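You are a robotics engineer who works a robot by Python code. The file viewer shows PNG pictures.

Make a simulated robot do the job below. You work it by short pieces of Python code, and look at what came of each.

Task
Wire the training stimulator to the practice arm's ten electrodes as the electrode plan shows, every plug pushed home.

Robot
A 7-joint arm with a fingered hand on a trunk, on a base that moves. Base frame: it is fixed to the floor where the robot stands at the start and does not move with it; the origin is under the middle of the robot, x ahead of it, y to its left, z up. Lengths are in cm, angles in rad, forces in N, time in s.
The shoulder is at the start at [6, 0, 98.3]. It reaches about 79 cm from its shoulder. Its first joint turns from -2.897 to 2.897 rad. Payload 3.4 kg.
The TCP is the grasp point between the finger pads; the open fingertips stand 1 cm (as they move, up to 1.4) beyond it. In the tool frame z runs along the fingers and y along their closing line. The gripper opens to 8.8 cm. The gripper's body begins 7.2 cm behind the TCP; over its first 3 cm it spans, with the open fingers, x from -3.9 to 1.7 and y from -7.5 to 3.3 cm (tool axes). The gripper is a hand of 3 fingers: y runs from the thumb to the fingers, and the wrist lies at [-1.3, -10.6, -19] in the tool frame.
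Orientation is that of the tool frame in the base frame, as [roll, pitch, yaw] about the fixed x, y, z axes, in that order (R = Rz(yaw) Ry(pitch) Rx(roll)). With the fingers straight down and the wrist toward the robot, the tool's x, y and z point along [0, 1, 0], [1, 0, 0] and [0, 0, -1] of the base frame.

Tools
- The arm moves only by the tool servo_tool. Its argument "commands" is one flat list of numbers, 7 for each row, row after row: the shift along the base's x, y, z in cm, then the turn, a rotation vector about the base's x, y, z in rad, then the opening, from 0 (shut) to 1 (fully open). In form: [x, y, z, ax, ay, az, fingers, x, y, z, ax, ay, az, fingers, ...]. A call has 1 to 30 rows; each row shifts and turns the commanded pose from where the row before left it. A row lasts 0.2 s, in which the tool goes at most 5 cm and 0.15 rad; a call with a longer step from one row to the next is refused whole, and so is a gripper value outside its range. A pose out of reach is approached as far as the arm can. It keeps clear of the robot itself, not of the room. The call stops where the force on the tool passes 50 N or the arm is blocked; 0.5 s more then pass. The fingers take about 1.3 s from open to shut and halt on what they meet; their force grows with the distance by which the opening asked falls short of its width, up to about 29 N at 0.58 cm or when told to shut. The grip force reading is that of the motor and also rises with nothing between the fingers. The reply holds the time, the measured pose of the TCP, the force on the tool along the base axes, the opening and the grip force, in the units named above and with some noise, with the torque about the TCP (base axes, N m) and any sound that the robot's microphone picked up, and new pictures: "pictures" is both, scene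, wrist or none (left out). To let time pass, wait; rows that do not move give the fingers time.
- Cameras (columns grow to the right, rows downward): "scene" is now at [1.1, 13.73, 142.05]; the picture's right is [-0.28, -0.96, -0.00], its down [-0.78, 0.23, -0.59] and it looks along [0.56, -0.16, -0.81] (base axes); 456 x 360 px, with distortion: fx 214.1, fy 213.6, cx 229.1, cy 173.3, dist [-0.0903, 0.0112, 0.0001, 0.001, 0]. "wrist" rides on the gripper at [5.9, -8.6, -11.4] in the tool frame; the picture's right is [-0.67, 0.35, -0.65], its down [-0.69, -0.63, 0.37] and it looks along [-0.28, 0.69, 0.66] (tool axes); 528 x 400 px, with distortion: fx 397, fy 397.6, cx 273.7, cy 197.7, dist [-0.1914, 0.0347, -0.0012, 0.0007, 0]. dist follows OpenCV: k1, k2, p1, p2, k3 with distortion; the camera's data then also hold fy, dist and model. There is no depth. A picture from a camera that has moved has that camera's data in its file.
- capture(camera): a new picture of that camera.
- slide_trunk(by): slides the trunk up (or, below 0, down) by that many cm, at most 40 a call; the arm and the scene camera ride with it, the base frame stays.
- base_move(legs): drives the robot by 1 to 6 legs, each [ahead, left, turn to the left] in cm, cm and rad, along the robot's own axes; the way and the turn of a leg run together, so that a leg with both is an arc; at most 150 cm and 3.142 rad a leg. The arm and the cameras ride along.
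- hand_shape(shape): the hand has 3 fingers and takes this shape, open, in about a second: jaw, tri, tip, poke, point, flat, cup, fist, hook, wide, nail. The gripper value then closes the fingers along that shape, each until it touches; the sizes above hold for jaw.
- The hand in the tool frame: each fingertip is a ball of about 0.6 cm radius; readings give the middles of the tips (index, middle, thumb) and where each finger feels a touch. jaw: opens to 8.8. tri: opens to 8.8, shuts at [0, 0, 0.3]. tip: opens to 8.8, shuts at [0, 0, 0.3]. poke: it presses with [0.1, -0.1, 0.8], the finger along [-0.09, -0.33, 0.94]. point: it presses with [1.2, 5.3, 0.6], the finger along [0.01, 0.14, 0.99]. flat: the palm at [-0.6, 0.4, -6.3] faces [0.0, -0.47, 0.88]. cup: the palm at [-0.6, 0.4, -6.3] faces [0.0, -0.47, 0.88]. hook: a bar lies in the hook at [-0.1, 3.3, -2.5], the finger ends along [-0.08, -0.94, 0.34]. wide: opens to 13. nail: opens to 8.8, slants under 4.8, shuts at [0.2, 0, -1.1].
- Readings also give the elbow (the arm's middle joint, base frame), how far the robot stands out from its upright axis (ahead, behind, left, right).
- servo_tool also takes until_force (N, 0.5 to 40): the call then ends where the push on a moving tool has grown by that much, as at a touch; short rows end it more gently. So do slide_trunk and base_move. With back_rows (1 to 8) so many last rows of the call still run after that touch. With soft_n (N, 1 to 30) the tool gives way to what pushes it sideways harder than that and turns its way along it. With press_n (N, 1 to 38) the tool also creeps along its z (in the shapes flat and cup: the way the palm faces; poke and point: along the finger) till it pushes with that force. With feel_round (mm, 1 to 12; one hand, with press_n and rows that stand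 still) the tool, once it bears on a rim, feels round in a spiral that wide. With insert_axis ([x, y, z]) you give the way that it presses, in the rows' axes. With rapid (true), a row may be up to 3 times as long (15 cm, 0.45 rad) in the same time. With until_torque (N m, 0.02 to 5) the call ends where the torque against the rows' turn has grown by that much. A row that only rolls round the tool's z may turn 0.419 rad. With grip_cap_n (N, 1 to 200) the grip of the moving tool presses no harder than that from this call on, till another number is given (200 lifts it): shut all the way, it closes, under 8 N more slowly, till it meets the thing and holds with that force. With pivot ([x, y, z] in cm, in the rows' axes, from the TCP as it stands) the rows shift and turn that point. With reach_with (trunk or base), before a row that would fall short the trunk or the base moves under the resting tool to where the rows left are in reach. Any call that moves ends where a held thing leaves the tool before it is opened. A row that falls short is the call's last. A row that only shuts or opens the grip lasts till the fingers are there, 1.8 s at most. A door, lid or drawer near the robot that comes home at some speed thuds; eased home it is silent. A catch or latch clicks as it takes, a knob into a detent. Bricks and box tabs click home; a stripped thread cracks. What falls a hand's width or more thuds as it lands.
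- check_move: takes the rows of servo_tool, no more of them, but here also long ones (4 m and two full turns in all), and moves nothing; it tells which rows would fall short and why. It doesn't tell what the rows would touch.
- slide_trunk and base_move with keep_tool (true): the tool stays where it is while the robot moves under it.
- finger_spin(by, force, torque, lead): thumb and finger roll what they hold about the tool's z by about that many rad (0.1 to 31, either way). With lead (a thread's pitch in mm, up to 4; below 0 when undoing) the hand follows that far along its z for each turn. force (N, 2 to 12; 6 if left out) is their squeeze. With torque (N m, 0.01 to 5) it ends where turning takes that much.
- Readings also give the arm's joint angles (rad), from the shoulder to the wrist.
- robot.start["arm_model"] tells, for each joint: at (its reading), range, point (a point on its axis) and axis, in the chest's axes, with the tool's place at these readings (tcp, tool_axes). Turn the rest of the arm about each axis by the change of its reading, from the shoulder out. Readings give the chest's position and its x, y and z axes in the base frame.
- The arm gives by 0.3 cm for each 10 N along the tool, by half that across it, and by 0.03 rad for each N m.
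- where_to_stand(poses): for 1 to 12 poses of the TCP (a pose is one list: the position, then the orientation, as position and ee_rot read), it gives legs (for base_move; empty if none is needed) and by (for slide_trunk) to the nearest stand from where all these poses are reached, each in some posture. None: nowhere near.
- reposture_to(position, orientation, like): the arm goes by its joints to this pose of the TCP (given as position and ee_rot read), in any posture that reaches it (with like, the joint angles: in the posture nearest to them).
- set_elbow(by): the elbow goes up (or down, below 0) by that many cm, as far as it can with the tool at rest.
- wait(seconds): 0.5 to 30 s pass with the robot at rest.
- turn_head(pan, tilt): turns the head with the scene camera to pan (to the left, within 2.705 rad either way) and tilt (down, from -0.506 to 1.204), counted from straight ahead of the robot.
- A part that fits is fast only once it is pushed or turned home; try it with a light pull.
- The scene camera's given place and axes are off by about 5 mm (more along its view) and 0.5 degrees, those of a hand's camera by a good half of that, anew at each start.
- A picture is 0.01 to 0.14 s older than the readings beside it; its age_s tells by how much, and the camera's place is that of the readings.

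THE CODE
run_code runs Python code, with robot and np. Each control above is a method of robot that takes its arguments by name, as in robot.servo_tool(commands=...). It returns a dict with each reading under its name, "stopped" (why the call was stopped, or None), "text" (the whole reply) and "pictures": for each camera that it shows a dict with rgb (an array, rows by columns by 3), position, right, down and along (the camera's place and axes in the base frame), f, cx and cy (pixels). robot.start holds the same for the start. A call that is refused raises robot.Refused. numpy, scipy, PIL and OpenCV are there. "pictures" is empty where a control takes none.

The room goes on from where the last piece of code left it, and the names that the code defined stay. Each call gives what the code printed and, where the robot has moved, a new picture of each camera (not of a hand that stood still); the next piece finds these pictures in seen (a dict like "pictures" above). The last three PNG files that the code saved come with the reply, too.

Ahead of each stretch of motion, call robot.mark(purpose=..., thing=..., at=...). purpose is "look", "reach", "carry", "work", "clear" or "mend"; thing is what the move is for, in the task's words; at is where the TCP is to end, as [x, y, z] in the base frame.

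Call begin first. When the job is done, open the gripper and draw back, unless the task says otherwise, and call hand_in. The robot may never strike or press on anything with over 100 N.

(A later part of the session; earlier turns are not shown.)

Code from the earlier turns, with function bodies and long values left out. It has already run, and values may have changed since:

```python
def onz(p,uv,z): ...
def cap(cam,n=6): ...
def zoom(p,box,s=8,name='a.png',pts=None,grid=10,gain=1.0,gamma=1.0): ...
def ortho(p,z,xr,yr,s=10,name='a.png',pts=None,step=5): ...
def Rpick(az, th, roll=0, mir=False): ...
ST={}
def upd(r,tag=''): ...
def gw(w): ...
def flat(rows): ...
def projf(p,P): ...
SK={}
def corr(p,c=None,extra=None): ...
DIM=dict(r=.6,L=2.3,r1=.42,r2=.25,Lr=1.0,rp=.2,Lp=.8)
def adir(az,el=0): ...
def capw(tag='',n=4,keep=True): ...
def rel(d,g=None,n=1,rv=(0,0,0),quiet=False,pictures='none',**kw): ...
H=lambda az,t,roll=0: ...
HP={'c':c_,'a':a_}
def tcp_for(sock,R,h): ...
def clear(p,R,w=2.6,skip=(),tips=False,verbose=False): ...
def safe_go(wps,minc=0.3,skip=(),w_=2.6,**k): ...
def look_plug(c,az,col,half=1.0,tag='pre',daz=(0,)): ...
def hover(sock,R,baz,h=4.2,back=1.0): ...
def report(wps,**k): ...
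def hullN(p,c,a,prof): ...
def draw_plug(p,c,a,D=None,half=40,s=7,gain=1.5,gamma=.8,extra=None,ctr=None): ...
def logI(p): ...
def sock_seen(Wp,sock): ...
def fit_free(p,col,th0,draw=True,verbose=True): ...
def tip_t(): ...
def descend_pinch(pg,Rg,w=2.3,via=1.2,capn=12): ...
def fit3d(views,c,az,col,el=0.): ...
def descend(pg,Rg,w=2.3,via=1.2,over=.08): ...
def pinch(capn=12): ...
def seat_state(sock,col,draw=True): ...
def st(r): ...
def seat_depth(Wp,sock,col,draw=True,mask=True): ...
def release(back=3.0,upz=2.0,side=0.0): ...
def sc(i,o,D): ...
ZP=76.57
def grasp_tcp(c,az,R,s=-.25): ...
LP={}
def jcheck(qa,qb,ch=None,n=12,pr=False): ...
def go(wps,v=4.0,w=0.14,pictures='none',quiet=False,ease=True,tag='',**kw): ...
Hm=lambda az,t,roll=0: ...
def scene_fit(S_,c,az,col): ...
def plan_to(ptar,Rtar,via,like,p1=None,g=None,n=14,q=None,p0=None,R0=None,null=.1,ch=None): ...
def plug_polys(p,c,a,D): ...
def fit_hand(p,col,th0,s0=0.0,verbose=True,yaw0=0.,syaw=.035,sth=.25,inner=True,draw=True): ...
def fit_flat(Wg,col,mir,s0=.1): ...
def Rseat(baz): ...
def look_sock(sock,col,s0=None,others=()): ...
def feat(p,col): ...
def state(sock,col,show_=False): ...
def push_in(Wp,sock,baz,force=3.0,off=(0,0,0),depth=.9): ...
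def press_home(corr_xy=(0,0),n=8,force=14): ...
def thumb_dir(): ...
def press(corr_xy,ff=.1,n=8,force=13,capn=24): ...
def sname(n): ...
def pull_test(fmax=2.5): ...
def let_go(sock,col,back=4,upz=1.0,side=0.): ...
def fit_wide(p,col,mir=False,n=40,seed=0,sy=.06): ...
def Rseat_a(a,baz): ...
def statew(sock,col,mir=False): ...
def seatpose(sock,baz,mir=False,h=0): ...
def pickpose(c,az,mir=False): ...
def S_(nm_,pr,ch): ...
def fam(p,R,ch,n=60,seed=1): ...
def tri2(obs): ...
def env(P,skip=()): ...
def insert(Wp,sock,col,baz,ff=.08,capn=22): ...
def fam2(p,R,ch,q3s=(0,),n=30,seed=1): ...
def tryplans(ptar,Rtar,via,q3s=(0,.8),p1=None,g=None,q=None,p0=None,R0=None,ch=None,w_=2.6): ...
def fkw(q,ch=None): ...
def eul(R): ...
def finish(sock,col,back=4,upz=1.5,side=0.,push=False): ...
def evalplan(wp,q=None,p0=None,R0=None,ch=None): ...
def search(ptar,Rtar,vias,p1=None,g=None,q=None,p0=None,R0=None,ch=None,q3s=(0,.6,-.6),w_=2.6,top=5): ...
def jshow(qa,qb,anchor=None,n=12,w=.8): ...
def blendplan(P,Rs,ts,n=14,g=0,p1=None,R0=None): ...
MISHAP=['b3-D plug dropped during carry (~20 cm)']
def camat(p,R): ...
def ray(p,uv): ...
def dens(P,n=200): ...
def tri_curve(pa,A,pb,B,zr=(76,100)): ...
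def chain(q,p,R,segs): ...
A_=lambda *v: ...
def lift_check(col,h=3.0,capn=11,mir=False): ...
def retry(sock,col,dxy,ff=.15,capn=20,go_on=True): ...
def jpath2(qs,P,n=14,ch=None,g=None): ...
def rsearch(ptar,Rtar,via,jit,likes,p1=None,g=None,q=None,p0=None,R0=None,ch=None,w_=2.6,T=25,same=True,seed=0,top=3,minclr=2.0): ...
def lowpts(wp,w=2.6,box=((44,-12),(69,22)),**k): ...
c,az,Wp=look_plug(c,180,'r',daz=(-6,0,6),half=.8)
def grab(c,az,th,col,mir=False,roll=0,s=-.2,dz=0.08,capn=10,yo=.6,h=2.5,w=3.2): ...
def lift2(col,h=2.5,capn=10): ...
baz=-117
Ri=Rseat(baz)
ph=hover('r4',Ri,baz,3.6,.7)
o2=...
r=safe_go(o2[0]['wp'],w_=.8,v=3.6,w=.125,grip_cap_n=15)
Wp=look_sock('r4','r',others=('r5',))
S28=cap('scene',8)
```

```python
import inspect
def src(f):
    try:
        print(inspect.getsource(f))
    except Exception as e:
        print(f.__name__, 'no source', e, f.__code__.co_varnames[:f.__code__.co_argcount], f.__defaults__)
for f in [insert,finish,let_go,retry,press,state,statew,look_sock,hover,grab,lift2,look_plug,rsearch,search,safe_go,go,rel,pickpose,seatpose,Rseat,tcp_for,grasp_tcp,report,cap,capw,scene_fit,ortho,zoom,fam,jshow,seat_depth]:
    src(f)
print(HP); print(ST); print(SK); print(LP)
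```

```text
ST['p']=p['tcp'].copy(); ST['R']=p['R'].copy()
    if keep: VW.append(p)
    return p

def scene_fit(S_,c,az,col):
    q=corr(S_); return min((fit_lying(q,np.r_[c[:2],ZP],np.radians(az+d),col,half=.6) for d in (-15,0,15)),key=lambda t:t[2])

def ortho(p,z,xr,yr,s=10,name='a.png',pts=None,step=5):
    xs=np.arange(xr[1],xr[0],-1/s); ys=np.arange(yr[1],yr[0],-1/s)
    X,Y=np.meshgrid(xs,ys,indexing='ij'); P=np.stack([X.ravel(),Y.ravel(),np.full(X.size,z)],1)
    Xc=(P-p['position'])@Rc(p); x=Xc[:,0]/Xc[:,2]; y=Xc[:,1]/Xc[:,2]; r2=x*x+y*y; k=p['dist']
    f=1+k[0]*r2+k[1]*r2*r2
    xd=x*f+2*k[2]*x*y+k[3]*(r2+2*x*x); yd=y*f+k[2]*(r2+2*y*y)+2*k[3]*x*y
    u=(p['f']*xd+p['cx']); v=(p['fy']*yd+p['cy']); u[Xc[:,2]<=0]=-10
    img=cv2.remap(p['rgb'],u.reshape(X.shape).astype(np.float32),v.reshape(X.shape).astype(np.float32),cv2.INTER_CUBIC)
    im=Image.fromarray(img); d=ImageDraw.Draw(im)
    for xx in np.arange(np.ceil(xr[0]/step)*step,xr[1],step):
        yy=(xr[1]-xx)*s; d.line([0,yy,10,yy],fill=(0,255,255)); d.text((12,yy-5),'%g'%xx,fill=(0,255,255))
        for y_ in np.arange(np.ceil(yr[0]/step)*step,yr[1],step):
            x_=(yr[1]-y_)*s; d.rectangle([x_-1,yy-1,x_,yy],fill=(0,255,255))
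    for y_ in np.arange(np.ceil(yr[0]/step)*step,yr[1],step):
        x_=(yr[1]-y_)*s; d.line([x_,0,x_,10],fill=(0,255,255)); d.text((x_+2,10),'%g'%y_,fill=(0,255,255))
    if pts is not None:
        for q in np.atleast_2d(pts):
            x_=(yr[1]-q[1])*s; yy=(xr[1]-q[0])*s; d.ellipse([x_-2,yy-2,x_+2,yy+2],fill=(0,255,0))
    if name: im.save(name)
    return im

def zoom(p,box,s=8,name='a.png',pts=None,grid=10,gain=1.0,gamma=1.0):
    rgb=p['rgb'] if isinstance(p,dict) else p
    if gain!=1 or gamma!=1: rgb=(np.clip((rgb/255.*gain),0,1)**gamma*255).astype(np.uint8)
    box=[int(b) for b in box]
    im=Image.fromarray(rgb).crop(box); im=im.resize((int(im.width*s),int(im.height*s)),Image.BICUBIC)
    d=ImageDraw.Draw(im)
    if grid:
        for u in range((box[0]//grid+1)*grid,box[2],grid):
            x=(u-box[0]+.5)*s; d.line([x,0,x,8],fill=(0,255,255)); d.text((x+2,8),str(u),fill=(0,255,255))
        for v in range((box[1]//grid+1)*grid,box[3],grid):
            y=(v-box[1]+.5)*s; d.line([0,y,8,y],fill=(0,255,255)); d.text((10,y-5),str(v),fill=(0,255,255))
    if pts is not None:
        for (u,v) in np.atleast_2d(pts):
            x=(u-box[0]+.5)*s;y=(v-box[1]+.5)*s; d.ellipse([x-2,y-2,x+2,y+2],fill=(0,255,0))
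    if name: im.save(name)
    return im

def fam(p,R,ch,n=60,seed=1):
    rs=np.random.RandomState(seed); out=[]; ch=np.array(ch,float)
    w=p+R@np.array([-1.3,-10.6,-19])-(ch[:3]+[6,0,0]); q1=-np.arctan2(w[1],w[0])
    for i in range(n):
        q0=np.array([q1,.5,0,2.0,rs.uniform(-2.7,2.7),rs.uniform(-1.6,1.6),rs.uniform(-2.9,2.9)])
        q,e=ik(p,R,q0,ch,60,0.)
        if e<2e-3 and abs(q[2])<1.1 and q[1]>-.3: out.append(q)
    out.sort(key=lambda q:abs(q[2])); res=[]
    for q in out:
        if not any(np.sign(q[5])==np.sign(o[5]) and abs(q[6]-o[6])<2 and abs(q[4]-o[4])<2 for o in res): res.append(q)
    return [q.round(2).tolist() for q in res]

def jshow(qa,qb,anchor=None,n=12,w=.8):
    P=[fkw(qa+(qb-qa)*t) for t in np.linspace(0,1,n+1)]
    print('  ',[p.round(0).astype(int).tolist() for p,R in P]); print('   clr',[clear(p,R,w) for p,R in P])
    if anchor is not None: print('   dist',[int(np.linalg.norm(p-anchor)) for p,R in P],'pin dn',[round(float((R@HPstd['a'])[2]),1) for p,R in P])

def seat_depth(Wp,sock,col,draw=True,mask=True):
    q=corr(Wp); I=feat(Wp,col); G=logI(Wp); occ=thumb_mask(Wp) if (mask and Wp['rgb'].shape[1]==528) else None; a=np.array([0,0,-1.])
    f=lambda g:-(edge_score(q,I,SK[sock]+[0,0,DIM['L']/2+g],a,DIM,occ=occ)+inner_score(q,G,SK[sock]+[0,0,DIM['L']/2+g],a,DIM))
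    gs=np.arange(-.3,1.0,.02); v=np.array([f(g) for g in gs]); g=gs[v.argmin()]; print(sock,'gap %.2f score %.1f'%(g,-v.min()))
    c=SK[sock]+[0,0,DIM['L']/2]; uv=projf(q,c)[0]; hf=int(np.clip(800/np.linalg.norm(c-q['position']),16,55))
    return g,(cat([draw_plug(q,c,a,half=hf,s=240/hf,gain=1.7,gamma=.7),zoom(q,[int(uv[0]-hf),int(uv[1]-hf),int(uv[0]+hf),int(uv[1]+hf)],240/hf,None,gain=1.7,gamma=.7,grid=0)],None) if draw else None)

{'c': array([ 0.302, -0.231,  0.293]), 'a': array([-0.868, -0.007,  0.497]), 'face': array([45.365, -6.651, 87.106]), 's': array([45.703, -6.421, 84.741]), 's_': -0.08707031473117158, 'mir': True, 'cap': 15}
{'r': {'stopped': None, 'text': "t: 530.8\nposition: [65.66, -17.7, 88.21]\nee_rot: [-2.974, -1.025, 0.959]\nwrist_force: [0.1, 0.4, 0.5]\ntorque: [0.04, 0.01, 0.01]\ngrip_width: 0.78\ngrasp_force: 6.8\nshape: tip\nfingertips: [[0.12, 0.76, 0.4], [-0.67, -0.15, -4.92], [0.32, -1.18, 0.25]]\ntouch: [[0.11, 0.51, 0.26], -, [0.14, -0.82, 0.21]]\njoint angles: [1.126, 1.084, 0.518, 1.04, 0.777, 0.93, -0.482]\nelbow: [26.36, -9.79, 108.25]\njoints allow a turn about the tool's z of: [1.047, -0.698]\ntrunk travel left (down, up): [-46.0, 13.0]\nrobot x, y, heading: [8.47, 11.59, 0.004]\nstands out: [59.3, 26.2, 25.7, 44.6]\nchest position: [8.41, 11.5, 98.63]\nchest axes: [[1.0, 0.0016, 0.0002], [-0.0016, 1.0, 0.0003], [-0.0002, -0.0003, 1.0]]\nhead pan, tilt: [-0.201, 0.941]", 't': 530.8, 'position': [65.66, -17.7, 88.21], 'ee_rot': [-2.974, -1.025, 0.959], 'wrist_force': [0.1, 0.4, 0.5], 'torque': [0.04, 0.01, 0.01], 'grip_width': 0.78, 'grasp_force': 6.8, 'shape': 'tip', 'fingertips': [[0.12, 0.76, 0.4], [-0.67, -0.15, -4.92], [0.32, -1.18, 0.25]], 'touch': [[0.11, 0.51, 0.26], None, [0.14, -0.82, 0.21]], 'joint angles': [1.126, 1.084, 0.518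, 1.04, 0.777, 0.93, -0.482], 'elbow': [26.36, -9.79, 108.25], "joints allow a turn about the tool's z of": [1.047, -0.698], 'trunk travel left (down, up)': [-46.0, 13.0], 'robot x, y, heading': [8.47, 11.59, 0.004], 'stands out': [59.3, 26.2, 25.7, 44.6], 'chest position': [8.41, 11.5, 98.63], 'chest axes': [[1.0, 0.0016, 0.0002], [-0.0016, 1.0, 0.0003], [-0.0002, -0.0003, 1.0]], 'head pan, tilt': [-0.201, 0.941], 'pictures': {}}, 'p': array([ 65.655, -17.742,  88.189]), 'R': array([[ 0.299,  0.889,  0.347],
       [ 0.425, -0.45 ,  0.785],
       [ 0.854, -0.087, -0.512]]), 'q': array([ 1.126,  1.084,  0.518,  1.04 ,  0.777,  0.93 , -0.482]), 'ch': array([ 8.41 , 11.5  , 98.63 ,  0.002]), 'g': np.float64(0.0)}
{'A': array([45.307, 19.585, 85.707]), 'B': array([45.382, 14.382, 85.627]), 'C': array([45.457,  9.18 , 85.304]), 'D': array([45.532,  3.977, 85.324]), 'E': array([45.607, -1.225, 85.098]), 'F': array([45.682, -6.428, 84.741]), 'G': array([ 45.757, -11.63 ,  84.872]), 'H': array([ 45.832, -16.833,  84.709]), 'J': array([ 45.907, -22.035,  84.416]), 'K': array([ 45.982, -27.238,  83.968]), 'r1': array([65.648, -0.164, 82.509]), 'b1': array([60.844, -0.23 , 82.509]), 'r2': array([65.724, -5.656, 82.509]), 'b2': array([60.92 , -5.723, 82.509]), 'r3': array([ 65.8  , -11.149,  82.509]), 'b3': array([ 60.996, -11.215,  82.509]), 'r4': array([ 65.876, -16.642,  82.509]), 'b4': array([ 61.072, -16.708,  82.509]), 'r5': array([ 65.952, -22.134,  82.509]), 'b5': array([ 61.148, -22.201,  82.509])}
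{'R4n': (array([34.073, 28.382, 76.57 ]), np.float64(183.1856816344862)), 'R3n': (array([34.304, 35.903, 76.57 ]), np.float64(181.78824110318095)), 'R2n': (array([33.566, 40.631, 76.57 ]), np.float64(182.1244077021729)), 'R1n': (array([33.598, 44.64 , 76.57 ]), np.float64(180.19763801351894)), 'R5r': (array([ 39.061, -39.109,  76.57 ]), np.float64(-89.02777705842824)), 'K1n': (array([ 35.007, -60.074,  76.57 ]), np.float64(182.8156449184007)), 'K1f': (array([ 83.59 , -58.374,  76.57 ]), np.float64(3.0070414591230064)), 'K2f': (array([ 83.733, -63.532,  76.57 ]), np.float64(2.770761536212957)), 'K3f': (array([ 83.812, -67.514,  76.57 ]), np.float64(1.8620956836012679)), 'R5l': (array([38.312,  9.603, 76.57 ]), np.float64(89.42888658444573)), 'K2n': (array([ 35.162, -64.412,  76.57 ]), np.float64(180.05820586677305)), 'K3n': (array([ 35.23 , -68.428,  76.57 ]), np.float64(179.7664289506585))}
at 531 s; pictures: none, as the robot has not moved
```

```python
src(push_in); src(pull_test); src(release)
print(baz)
ok,s=insert(Wp,'r4','r',baz,ff=.1,capn=22); print(ok)
```

```text
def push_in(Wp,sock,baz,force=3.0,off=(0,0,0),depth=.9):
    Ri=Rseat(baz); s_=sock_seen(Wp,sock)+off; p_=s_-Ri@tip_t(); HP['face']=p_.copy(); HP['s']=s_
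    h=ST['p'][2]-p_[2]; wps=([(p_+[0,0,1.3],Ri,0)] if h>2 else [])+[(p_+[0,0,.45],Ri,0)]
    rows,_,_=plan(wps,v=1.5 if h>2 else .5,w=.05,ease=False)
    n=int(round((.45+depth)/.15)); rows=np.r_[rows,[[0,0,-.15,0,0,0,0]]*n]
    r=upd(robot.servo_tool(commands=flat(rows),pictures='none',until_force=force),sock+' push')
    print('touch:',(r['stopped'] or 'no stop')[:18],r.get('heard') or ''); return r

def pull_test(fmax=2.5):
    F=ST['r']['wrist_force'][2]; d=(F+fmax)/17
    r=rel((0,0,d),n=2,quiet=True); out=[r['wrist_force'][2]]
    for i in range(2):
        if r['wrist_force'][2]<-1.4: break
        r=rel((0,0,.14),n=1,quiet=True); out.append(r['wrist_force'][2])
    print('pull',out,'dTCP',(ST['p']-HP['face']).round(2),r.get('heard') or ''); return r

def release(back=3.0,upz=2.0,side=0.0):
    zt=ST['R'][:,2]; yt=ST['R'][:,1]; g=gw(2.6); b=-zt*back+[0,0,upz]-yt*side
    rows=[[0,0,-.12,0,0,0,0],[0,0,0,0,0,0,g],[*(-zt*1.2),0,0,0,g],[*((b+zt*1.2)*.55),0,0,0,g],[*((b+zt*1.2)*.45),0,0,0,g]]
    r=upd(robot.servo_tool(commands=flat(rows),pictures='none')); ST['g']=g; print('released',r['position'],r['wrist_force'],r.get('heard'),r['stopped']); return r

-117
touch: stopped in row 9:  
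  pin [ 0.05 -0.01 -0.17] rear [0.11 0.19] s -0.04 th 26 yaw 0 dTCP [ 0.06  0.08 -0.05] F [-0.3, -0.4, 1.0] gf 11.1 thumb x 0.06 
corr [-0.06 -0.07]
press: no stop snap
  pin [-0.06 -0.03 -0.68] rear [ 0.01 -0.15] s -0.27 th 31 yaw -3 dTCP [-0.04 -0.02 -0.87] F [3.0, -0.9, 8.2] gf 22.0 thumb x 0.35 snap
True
at 536 s; pictures: scene, wrist, a.png
```

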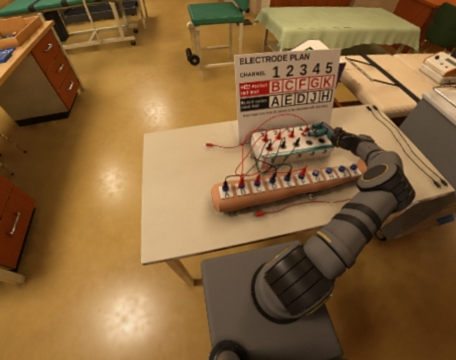

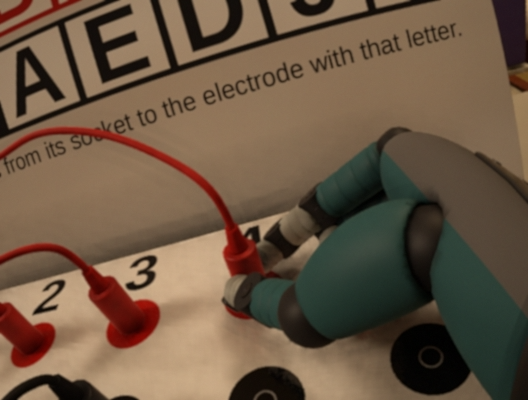

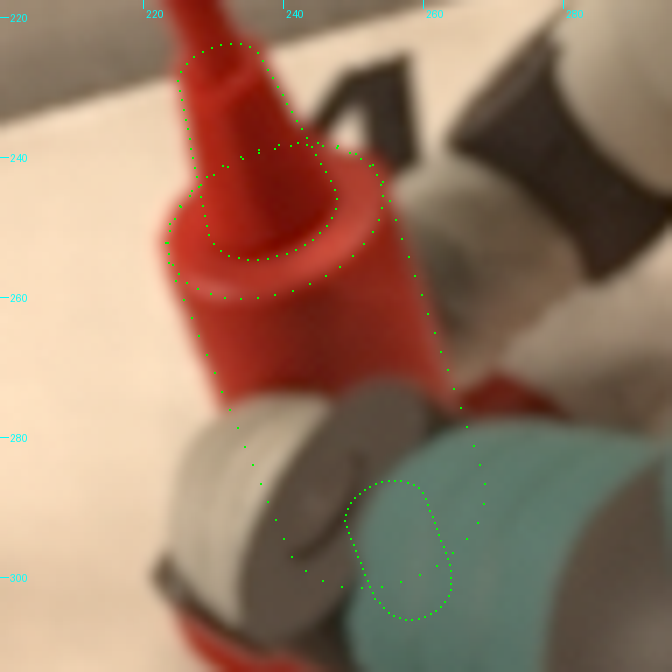

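```python
Wf=finish('r4','r',back=3.2,upz=2)
S29=cap('scene',8)
ortho(corr(S29),ZP,(30,90),(-30,45),12,'b.png')
```

```text
pull [1.6, -3.4] dTCP [-0.15  0.14 -0.57] 
r4 gap -0.06 score 53.7
released [64.65, -19.7, 87.56] [0.4, 0.6, 0.4] None None
r4 gap -0.02 score 38.3
at 540 s; pictures: scene, wrist, a.png, b.png
```

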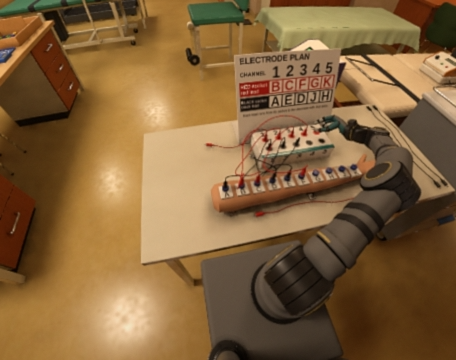

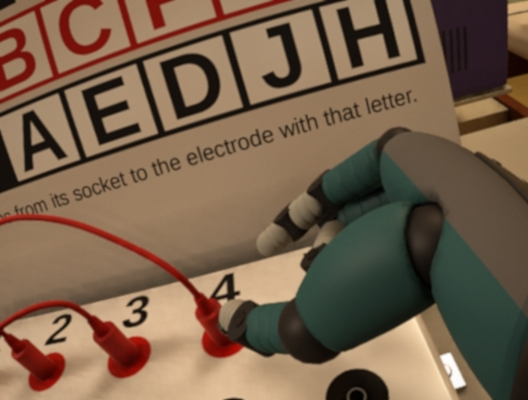

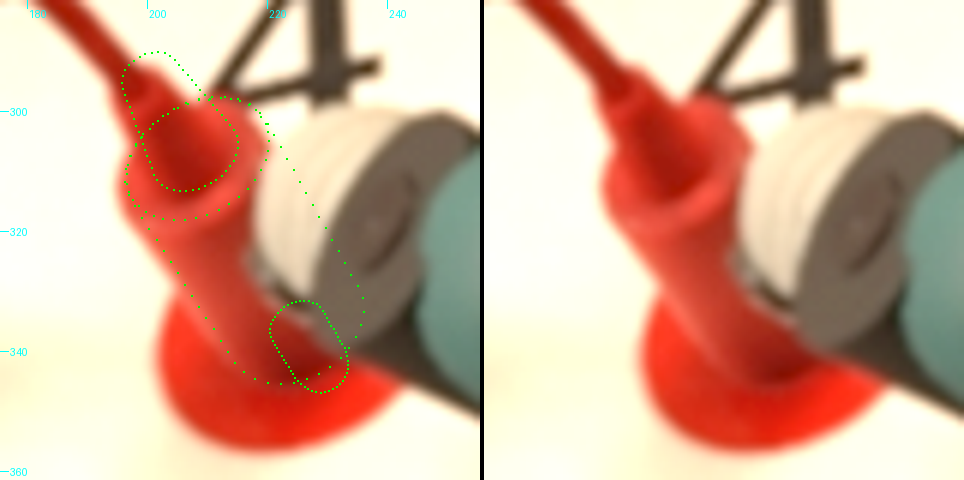

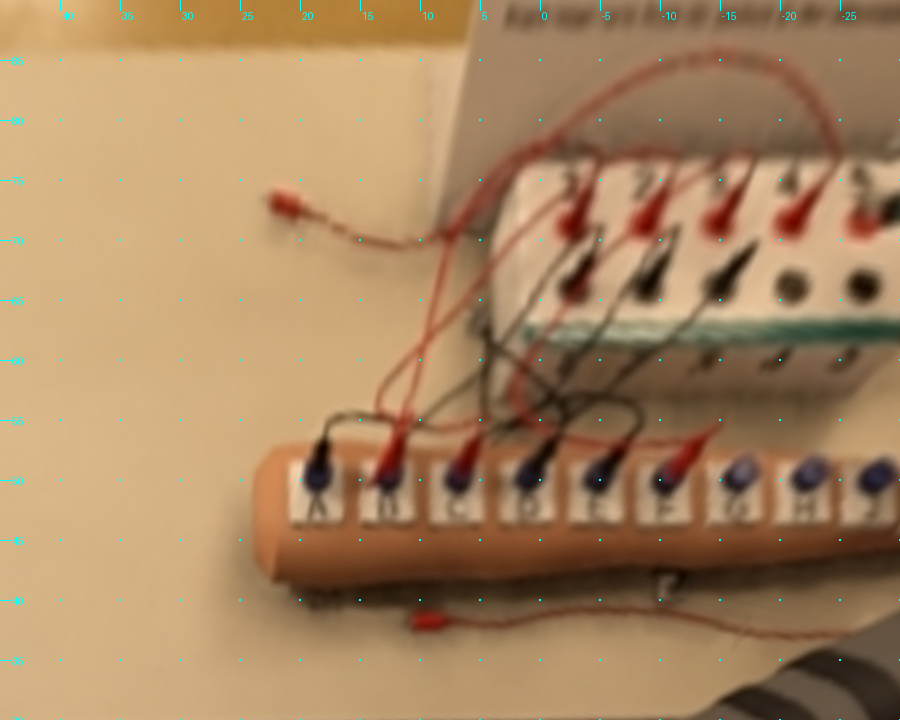

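```python
c,az,fv=scene_fit(S29,np.array([73,21.2]),72,'r'); az=np.degrees(az); print(c,az,fv)
print(ST['p'],ST['q'],ST['ch'])
for th in (30,35,39,42):
    R=Hm(az,th); p=grasp_tcp(c,az,R); print(th,p.round(1),clear(p,R,3.2,verbose=True),fam(p,R,ST['ch']))
R=H(az,32); p=grasp_tcp(c,az,R); print('std',clear(p,R,3.2,verbose=True),fam(p,R,ST['ch']))
for bz in (-130,-145,-160):
    p,R=seatpose('G',bz,True); print(bz,p.round(1),clear(p,R,.8,skip=('G',),verbose=True),fam(p,R,ST['ch']))
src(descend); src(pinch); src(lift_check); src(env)
```

```text
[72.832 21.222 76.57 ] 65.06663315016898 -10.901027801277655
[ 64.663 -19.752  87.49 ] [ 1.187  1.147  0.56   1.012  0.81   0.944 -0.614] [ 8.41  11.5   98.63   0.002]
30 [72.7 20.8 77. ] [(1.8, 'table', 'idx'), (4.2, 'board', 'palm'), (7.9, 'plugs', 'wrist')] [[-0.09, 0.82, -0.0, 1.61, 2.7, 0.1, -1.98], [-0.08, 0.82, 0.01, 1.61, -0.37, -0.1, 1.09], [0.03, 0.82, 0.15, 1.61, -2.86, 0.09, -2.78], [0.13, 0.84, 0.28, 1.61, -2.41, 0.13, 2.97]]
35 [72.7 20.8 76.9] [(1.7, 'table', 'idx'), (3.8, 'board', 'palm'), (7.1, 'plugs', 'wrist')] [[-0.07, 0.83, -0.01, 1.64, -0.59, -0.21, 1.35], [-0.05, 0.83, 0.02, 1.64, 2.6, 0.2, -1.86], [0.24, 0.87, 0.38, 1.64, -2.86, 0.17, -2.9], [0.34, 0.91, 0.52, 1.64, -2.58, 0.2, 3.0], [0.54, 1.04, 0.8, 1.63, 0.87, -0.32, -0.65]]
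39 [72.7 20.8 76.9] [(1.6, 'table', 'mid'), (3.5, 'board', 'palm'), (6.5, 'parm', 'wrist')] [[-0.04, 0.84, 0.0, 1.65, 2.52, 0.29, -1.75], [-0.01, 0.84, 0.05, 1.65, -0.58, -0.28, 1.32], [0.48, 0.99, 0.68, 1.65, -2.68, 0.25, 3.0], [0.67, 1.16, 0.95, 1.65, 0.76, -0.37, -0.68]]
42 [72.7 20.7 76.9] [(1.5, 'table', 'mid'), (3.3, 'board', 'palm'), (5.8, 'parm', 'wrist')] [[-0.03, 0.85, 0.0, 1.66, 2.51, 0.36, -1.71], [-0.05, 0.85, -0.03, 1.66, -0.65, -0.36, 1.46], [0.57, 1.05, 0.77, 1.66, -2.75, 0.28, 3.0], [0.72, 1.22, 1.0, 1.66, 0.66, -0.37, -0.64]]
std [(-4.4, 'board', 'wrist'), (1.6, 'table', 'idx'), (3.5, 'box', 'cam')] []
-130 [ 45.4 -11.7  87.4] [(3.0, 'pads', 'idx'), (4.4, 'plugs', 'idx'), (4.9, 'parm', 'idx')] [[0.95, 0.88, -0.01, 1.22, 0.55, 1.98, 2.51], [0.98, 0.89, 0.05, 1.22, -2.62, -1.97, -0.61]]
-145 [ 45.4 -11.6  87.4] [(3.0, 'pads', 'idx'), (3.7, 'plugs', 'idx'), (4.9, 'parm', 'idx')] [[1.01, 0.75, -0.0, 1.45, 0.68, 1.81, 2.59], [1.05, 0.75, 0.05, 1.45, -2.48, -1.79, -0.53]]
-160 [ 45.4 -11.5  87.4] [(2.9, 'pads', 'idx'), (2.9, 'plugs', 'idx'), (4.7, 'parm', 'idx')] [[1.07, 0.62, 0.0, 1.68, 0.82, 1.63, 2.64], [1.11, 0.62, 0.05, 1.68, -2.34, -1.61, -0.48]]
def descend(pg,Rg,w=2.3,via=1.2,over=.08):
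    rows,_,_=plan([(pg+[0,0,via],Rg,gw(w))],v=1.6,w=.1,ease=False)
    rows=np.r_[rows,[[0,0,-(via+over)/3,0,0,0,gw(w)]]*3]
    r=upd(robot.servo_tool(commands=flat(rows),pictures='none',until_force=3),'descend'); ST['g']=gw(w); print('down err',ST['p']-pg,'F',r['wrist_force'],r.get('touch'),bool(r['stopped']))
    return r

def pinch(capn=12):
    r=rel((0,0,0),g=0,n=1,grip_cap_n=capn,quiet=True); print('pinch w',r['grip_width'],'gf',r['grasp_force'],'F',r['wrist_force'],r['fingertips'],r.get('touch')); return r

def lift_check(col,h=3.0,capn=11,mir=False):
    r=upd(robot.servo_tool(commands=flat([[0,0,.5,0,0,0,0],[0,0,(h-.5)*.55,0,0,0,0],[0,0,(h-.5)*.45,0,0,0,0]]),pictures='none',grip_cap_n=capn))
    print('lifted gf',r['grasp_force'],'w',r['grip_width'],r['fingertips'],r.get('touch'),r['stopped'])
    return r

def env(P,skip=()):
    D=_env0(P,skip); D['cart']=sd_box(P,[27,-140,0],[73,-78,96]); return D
at 540 s; pictures: none, as the robot has not moved
```

```python
c0,az0=c.copy(),az
th=37; Rg=Hm(az0,th); pg=grasp_tcp(c0,az0,Rg); ppre=pg+[0,0,5]-adir(np.radians(az0))*0.0
p1=ST['p']-ST['R'][:,2]*2+[0,0,4]
print(p1,ppre)
res=rsearch(ppre,Rg,[(60,-10,102),(62,13,102)],np.array([3,4,2]),[[-.07,.83,0,1.6,-.59,-.21,1.35],[.37,.9,.63,1.5,.36,0,-.22],[.54,1.0,.8,1.6,.87,-.32,-.65]],p1=p1,g=gw(3.2),w_=3.2,T=40,same=False,top=5)
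```

```text
[ 63.878 -21.297  92.488] [72.672 20.758 81.933]
rows 18 err 0.000 m 0.75 dq 0.08 minq2 0.14 [ 0.12  0.71  0.21  1.67 -0.54 -0.11  1.2 ] (3.8, 1, 'plugs', 'thb') [[60.0, -12.0, 101.0], [61.0, 9.0, 102.0]]
rows 19 err 0.000 m 0.74 dq 0.09 minq2 0.11 [-0.06  0.7  -0.01  1.67 -0.94 -0.18  1.72] (3.8, 1, 'plugs', 'thb') [[61.0, -9.0, 102.0], [61.0, 15.0, 102.0]]
rows 18 err 0.000 m 0.77 dq 0.09 minq2 0.16 [ 0.1   0.71  0.2   1.67 -0.58 -0.11  1.25] (3.8, 1, 'plugs', 'thb') [[60.0, -11.0, 101.0], [61.0, 9.0, 102.0]]
rows 19 err 0.000 m 0.74 dq 0.09 minq2 0.11 [-0.03  0.7   0.03  1.67 -0.9  -0.16  1.66] (3.8, 1, 'plugs', 'thb') [[60.0, -9.0, 102.0], [62.0, 14.0, 102.0]]
rows 18 err 0.000 m 0.72 dq 0.09 minq2 0.10 [ 0.12  0.71  0.21  1.67 -0.53 -0.11  1.2 ] (3.9, 1, 'plugs', 'thb') [[61.0, -12.0, 101.0], [60.0, 9.0, 102.0]]
at 540 s; pictures: none, as the robot has not moved
```

```python
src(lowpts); wp=res[0]['wp']; print(lowpts(wp,3.2)); Q=report(wp)
```

```text
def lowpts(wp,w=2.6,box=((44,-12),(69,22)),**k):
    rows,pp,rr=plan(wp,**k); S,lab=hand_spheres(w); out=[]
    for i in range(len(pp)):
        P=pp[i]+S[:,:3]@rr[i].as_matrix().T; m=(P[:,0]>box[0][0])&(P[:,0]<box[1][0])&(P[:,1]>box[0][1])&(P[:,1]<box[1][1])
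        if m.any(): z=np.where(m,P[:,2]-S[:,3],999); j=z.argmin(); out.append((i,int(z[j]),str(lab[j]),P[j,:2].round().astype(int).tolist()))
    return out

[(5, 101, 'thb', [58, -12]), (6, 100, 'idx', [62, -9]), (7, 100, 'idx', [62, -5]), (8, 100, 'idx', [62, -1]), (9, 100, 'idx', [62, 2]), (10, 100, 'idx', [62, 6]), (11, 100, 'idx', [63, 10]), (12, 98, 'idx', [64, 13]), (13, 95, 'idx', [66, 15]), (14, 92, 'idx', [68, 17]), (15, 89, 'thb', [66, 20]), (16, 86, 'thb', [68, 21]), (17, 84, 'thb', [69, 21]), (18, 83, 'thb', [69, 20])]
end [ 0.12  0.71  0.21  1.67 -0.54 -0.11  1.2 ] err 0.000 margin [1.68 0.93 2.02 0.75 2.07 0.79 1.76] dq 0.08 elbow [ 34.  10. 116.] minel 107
at 540 s; pictures: none, as the robot has not moved
```

```python
robot.mark(purpose='reach',thing='free plug of the red channel 4 lead',at=list(pg))
r=safe_go(wp,w_=3.2,v=4.5)
c,az,Wq=look_plug(c0,az0,'r',daz=(-12,0,12))
```

```text
18 every row is in reach
clearance [(3.8, 1, 'plugs', 'thb'), (4.7, 18, 'board', 'palm'), (5.9, 17, 'board', 'palm')]
t 544.8 rows 17 stop None p [72.77, 20.81, 81.75] err [ 0.1   0.05 -0.18] [ 0.003  0.004 -0.002] F [-0.4, -0.4, 0.2] w 3.06 gf 0.1 q [ 0.13  0.72  0.23  1.67 -0.48 -0.1   1.13] 
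plug [71.832 20.222 76.57 ] az 53.1 score 0.0
at 545 s; pictures: scene, wrist, a.png
```

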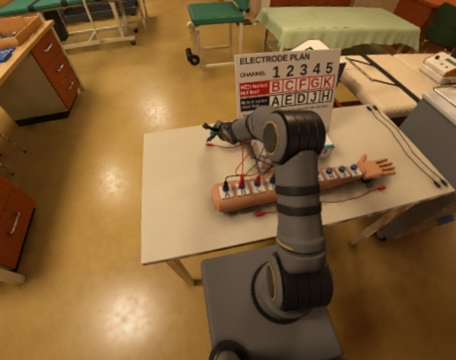

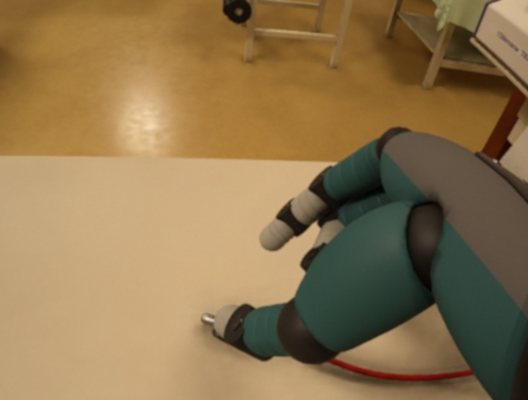

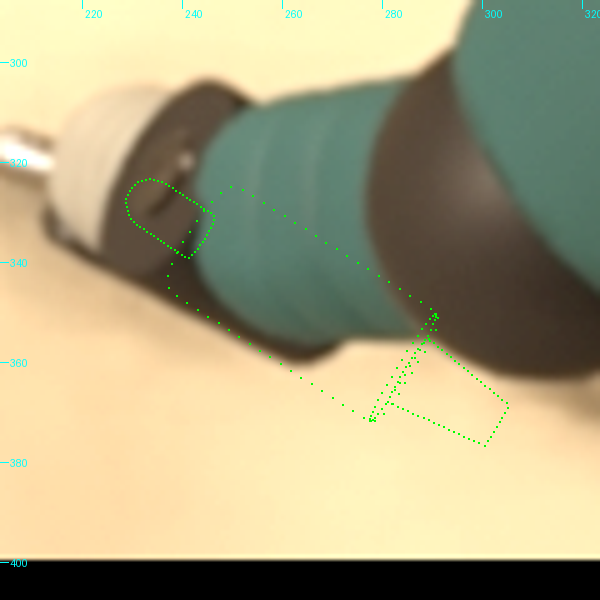

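```python
q_=corr(Wq)
zoom(q_,[180,290,400,400],5,'a.png')
for uv in [(201.5,317),(213,320)]: print(onz(q_,np.array(uv),ZP))
for uv in [(332,362),(360,373),(400,378),(450,376)]: print(onz(q_,np.array(uv),76.3))
print(DIM)
for dz in (0,1.5,2.5,3):
    q2=dict(q_); q2['position']=q_['position']-[0,0,dz]; print(dz,projf(q2,np.array([c0+adir(np.radians(az0))*k for k in (-1.1,0,1.1,1.8)])).round())
```

```text
[73.535 23.241 76.57 ]
[73.369 22.668 76.57 ]
[71.077 16.906 76.3  ]
[70.414 15.597 76.3  ]
[69.97  13.584 76.3  ]
[69.757 10.797 76.3  ]
{'r': 0.605, 'L': 2.39, 'r1': 0.355, 'r2': 0.22, 'Lr': 0.98, 'rp': 0.245, 'Lp': 0.84, 'fil': 0.05}
0 [[263. 338.]
 [242. 330.]
 [222. 321.]
 [209. 316.]]
1.5 [[266. 324.]
 [244. 315.]
 [223. 306.]
 [209. 301.]]
2.5 [[269. 314.]
 [246. 304.]
 [223. 295.]
 [209. 290.]]
3 [[270. 308.]
 [246. 299.]
 [223. 290.]
 [209. 284.]]
at 545 s; pictures: a.png
```

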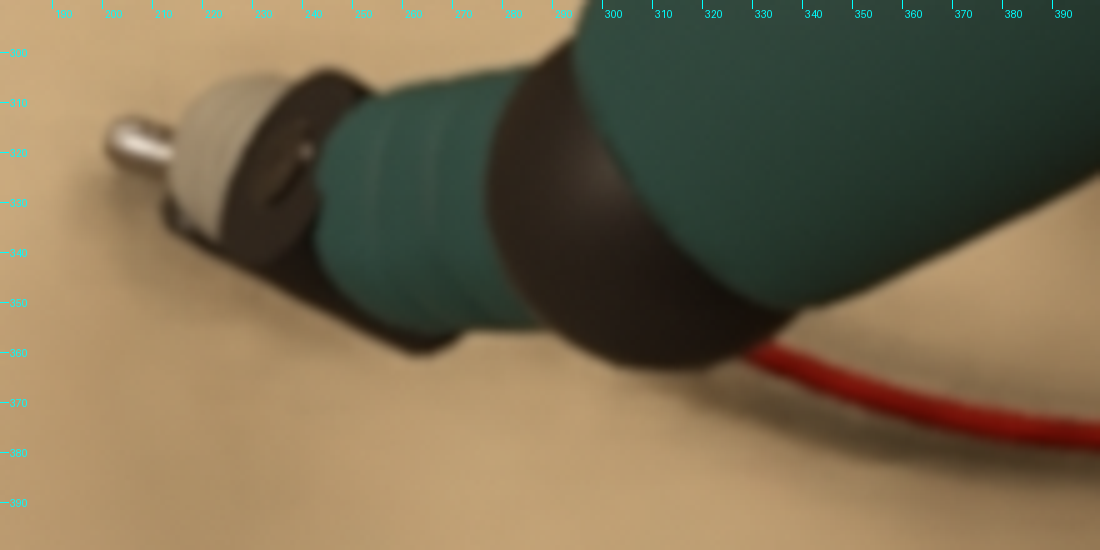

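```python
c0=np.array([72.78,21.33,ZP]); az0=68
Rg=Hm(az0,th); pg=grasp_tcp(c0,az0,Rg,-.2)+Rg[:,1]*.6
r=go([(pg+[0,0,2.0],Rg,gw(3.2))],v=2,ease=False)
c,az,Wq=look_plug(c0,az0,'r',half=.5,daz=(-6,0,6))
```

```text
t 545.7 rows 2 stop None p [73.23, 20.55, 78.93] err [ 0.01 -0.13 -0.  ] [-0.002 -0.005 -0.001] F [0.9, -0.1, 0.5] w 3.06 gf 0.0 q [ 0.2   0.83  0.3   1.61 -0.55 -0.14  1.1 ] 
plug [72.896 21.267 76.57 ] az 72.2 score 68.6
at 546 s; pictures: scene, wrist, a.png
```

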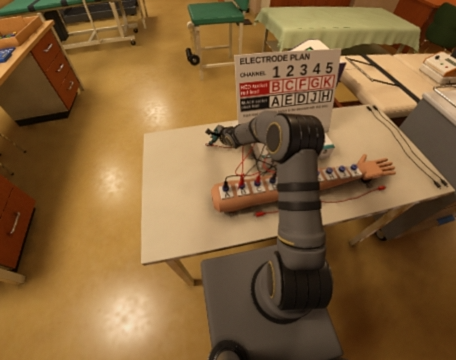

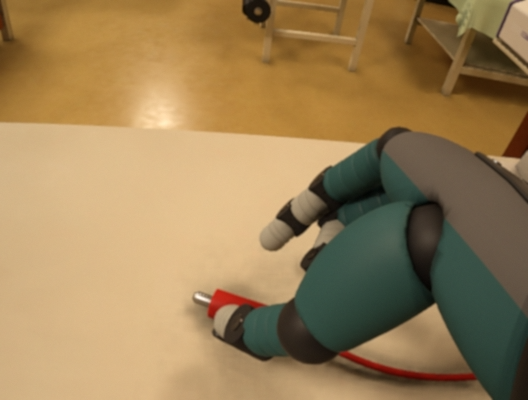

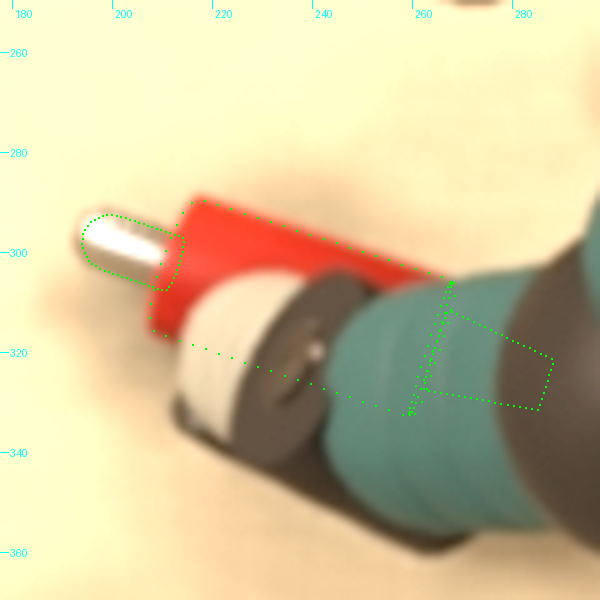

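```python
Rg,pg=grab(c,az,th,'r',mir=True); print(HP)
```

```text
down err [-0.211 -0.041 -0.113] F [0.9, 0.3, 0.9] [None, None, [-0.36, -2.36, 0.98]] False
pinch w 0.94 gf 0.1 F [-0.7, 0.2, 2.0] [[0.02, 1.13, 0.39], [-0.69, -0.26, -4.0], [0.06, -1.36, 0.31]] [[0.05, 0.44, 0.52], None, [-0.34, -1.28, 0.8]]
in hand: s 0.28 n 0.18 y 0.00 th 143.3 yaw 1.4 score 102.4 c [ 0.153 -0.105  0.663] tip [ 1.785 -0.054  1.878]
Traceback (most recent call last):
  File "code240", line 1, in <module>
    Rg,pg=grab(c,az,th,'r',mir=True); print(HP)
          ~~~~^^^^^^^^^^^^^^^^^^^^^^
  File "code225", line 17, in grab
    if not(t and t[0] and t[2] and 1.7<d<2.35): raise RuntimeError('poor grip %s'%d)
                                                ^^^^^^^^^^^^^^^^^^^^^^^^^^^^^^^^^^^^
RuntimeError: poor grip 2.49
at 548 s; pictures: scene, wrist, b.png
```

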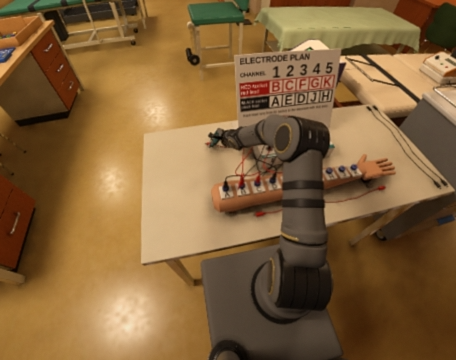

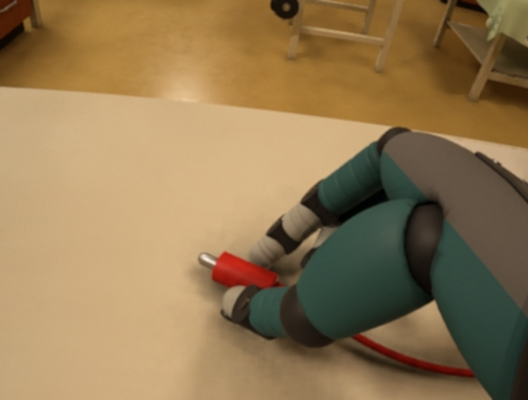

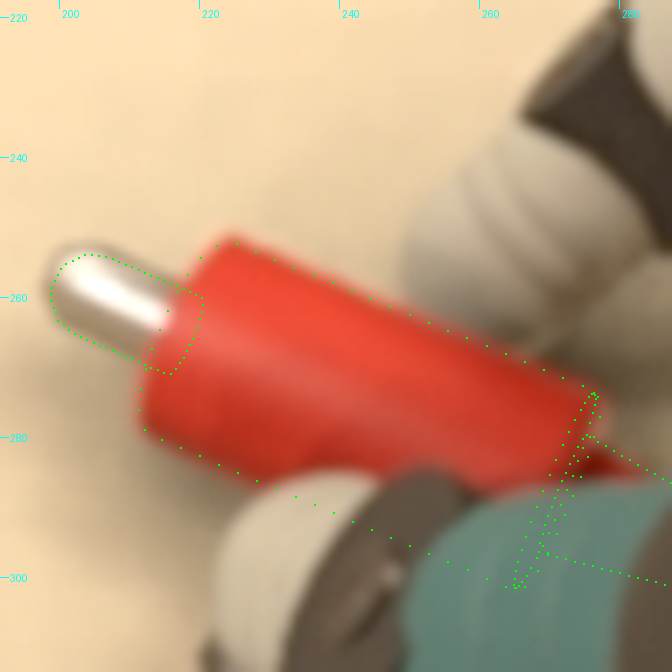

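```python
r=robot.capture(camera='wrist'); print(r['text'][:700]); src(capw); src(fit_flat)
```

```text
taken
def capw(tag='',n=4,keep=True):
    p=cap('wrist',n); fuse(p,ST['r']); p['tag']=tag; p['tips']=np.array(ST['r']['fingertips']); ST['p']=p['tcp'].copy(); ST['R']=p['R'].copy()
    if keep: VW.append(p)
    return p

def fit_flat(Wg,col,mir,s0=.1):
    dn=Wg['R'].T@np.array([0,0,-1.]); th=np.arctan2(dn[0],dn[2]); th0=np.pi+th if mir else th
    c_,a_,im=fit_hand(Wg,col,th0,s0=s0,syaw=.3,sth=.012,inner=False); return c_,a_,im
at 548 s; pictures: none, as the robot has not moved
```

```python
r=upd(robot.servo_tool(commands=flat([[0,0,0,0,0,0,0]]*2),pictures='none',grip_cap_n=10)); print(r['grip_width'],r['grasp_force'],r['wrist_force'],r['fingertips'],r.get('touch'))
Wg=capw('grip',keep=False); c_,a_,im=fit_flat(Wg,'r',True); im.save('b.png')
mid=(Wg['tips'][0]+Wg['tips'][2])/2; HP.update(c=c_,a=a_,s_=float((c_-mid)@a_))
```

```text
0.98 4.2 [-0.4, -0.1, 0.4] [[0.06, 0.89, 0.26], [-0.74, -0.31, -4.52], [0.1, -1.24, 0.19]] [[0.1, 0.47, 0.29], None, [-0.04, -0.83, 0.27]]
in hand: s 0.27 n 0.12 y 0.01 th 143.5 yaw -0.3 score 99.6 c [ 0.221 -0.165  0.484] tip [ 1.856 -0.174  1.696]
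at 549 s; pictures: scene, wrist, b.png
```

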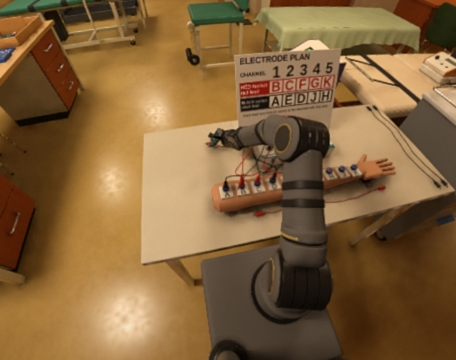

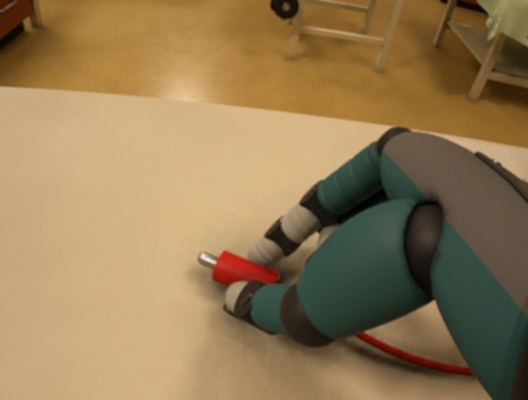

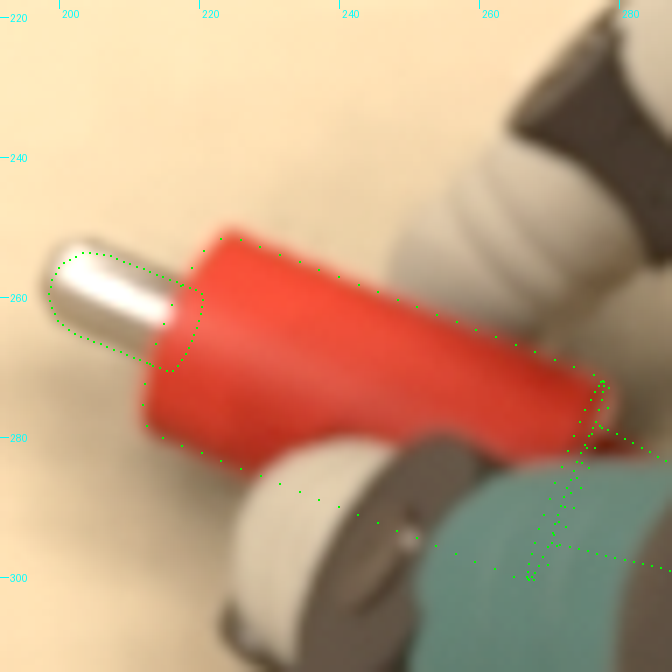

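```python
robot.mark(purpose='carry',thing='red channel 4 lead plug to electrode G',at=list(seatpose('G',-145,True,2)[0]))
lift2('r'); print(HP)
```

```text
lifted gf 4.9 w 0.98 [[0.06, 0.89, 0.26], [-0.74, -0.31, -4.58], [0.06, -1.17, 0.19]] [[0.15, 0.56, 0.3], None, [0.01, -0.76, 0.12]] None
in hand: s 0.29 n 0.21 y 0.02 th 148.0 yaw -1.1 score 96.1 c [ 0.193 -0.122  0.559] tip [ 1.919 -0.161  1.638]
{'c': array([ 0.193, -0.122,  0.559]), 'a': array([ 0.848, -0.019,  0.53 ]), 'face': array([ 65.899, -17.108,  84.429]), 's': array([ 65.876, -16.642,  82.509]), 's_': 0.2678957297627111, 'mir': True, 'cap': 15}
at 550 s; pictures: scene, wrist, a.png
```

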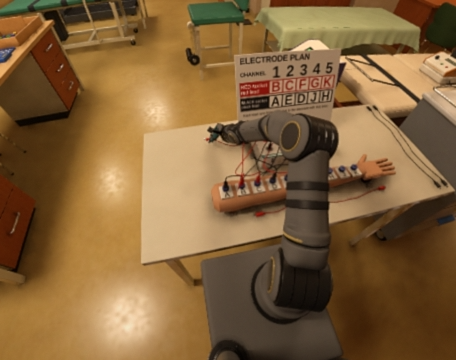

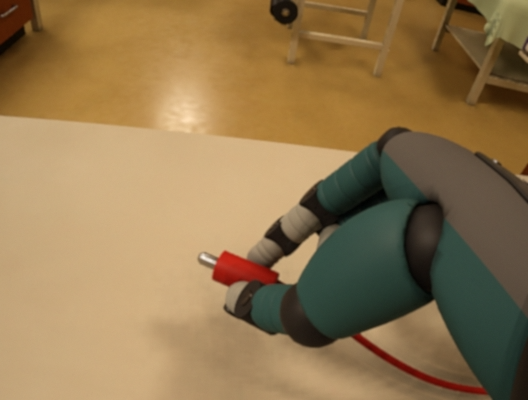

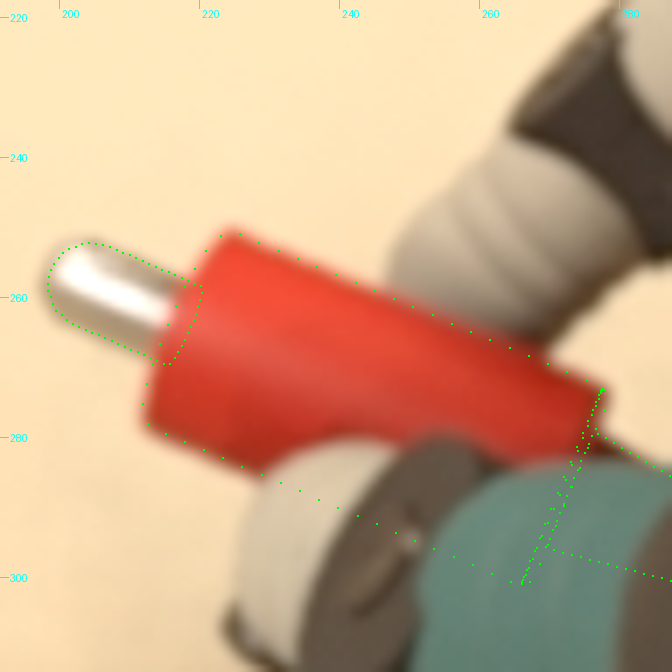

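```python
baz=-145; Rs=Rseat(baz); ph=hover('G',Rs,baz,h=3.6,back=.8); print(ph,clear(tcp_for('G',Rs,-.85),Rs,.8,skip=('G',),verbose=True),fam(ph,Rs,ST['ch']))
res=rsearch(ph,Rs,[(68,20,94),(56,5,106),(44.5,-9,98)],np.array([2,3,2]),[[1.0,.7,0,1.45,.68,1.8,2.59]],p1=ST['p']+[0,0,3],g=0,w_=.9,T=35,top=4)
```

```text
[ 44.732 -12.21   90.969] [(2.2, 'pads', 'idx'), (3.8, 'plugs', 'idx'), (4.0, 'parm', 'idx')] [[1.06, 0.73, 0.02, 1.41, 0.71, 1.91, 2.6], [1.1, 0.73, 0.07, 1.41, -2.45, -1.9, -0.52]]
rows 30 err 0.000 m 0.21 dq 0.06 minq2 0.24 [1.42 0.8  0.53 1.41 0.47 1.79 2.79] (3.8, 1, 'board', 'palm') [[69.0, 19.0, 94.0], [58.0, 3.0, 108.0], [45.0, -6.0, 100.0]]
rows 30 err 0.000 m 0.21 dq 0.06 minq2 0.31 [1.41 0.8  0.53 1.41 0.47 1.79 2.79] (3.8, 1, 'board', 'palm') [[69.0, 20.0, 95.0], [58.0, 4.0, 108.0], [46.0, -6.0, 99.0]]
rows 30 err 0.000 m 0.21 dq 0.06 minq2 0.19 [1.39 0.79 0.5  1.41 0.49 1.8  2.78] (3.8, 1, 'board', 'palm') [[69.0, 19.0, 95.0], [58.0, 4.0, 108.0], [46.0, -7.0, 99.0]]
rows 30 err 0.000 m 0.21 dq 0.06 minq2 0.25 [1.41 0.8  0.53 1.41 0.48 1.79 2.79] (3.8, 1, 'board', 'palm') [[69.0, 19.0, 94.0], [57.0, 3.0, 108.0], [45.0, -6.0, 100.0]]
at 550 s; pictures: none, as the robot has not moved
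```

```python
wp=res[2]['wp']; print(lowpts(wp,.9,box=((43,-20),(69,22))))
r=safe_go(wp,w_=.9,v=3.5,w=.13,grip_cap_n=HP['cap'])
if not r['stopped']: Wp=look_sock('G','r',others=('H',))
```

```text
[(0, 84, 'palm', [68, 14]), (1, 86, 'palm', [68, 14]), (2, 87, 'thb', [69, 18]), (3, 89, 'thb', [68, 19]), (4, 90, 'thb', [69, 19]), (5, 91, 'thb', [69, 20]), (6, 93, 'palm', [68, 12]), (7, 93, 'mid', [69, 16]), (8, 94, 'mid', [68, 15]), (9, 95, 'idx', [69, 17]), (10, 97, 'idx', [67, 13]), (11, 98, 'idx', [66, 11]), (12, 100, 'idx', [64, 10]), (13, 101, 'idx', [63, 8]), (14, 102, 'idx', [61, 7]), (15, 103, 'idx', [60, 5]), (16, 104, 'idx', [58, 4]), (17, 104, 'idx', [56, 3]), (18, 105, 'idx', [55, 1]), (19, 104, 'idx', [53, 0]), (20, 104, 'idx', [51, -1]), (21, 103, 'idx', [48, -2]), (22, 102, 'idx', [46, -3]), (23, 100, 'idx', [44, -4]), (24, 99, 'idx', [44, -5]), (25, 98, 'idx', [45, -6]), (26, 96, 'idx', [45, -7]), (27, 95, 'idx', [45, -8]), (28, 93, 'idx', [44, -10]), (29, 91, 'idx', [44, -11]), (30, 90, 'idx', [44, -11])]
30 every row is in reach
clearance [(3.8, 1, 'board', 'palm'), (3.9, 29, 'plugs', 'idx'), (4.0, 30, 'plugs', 'idx')]
t 556.7 rows 30 stop None p [44.63, -12.36, 90.97] err [-0.1  -0.15  0.  ] [-0.001  0.002  0.001] F [-0.7, 1.0, 0.8] w 0.71 gf 6.5 q [1.41 0.8  0.52 1.41 0.47 1.8  2.79] 
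in hand: s 0.21 n 0.15 y 0.01 th 144.7 yaw -1.2 score 80.3 c [ 0.212 -0.124  0.603] tip [ 1.871 -0.168  1.78 ]
G [0.105 0.045 0.   ]
H [0.124 0.048 0.   ]
axis [ 0.047  0.031 -0.998]
at 557 s; pictures: scene, wrist, a.png
```

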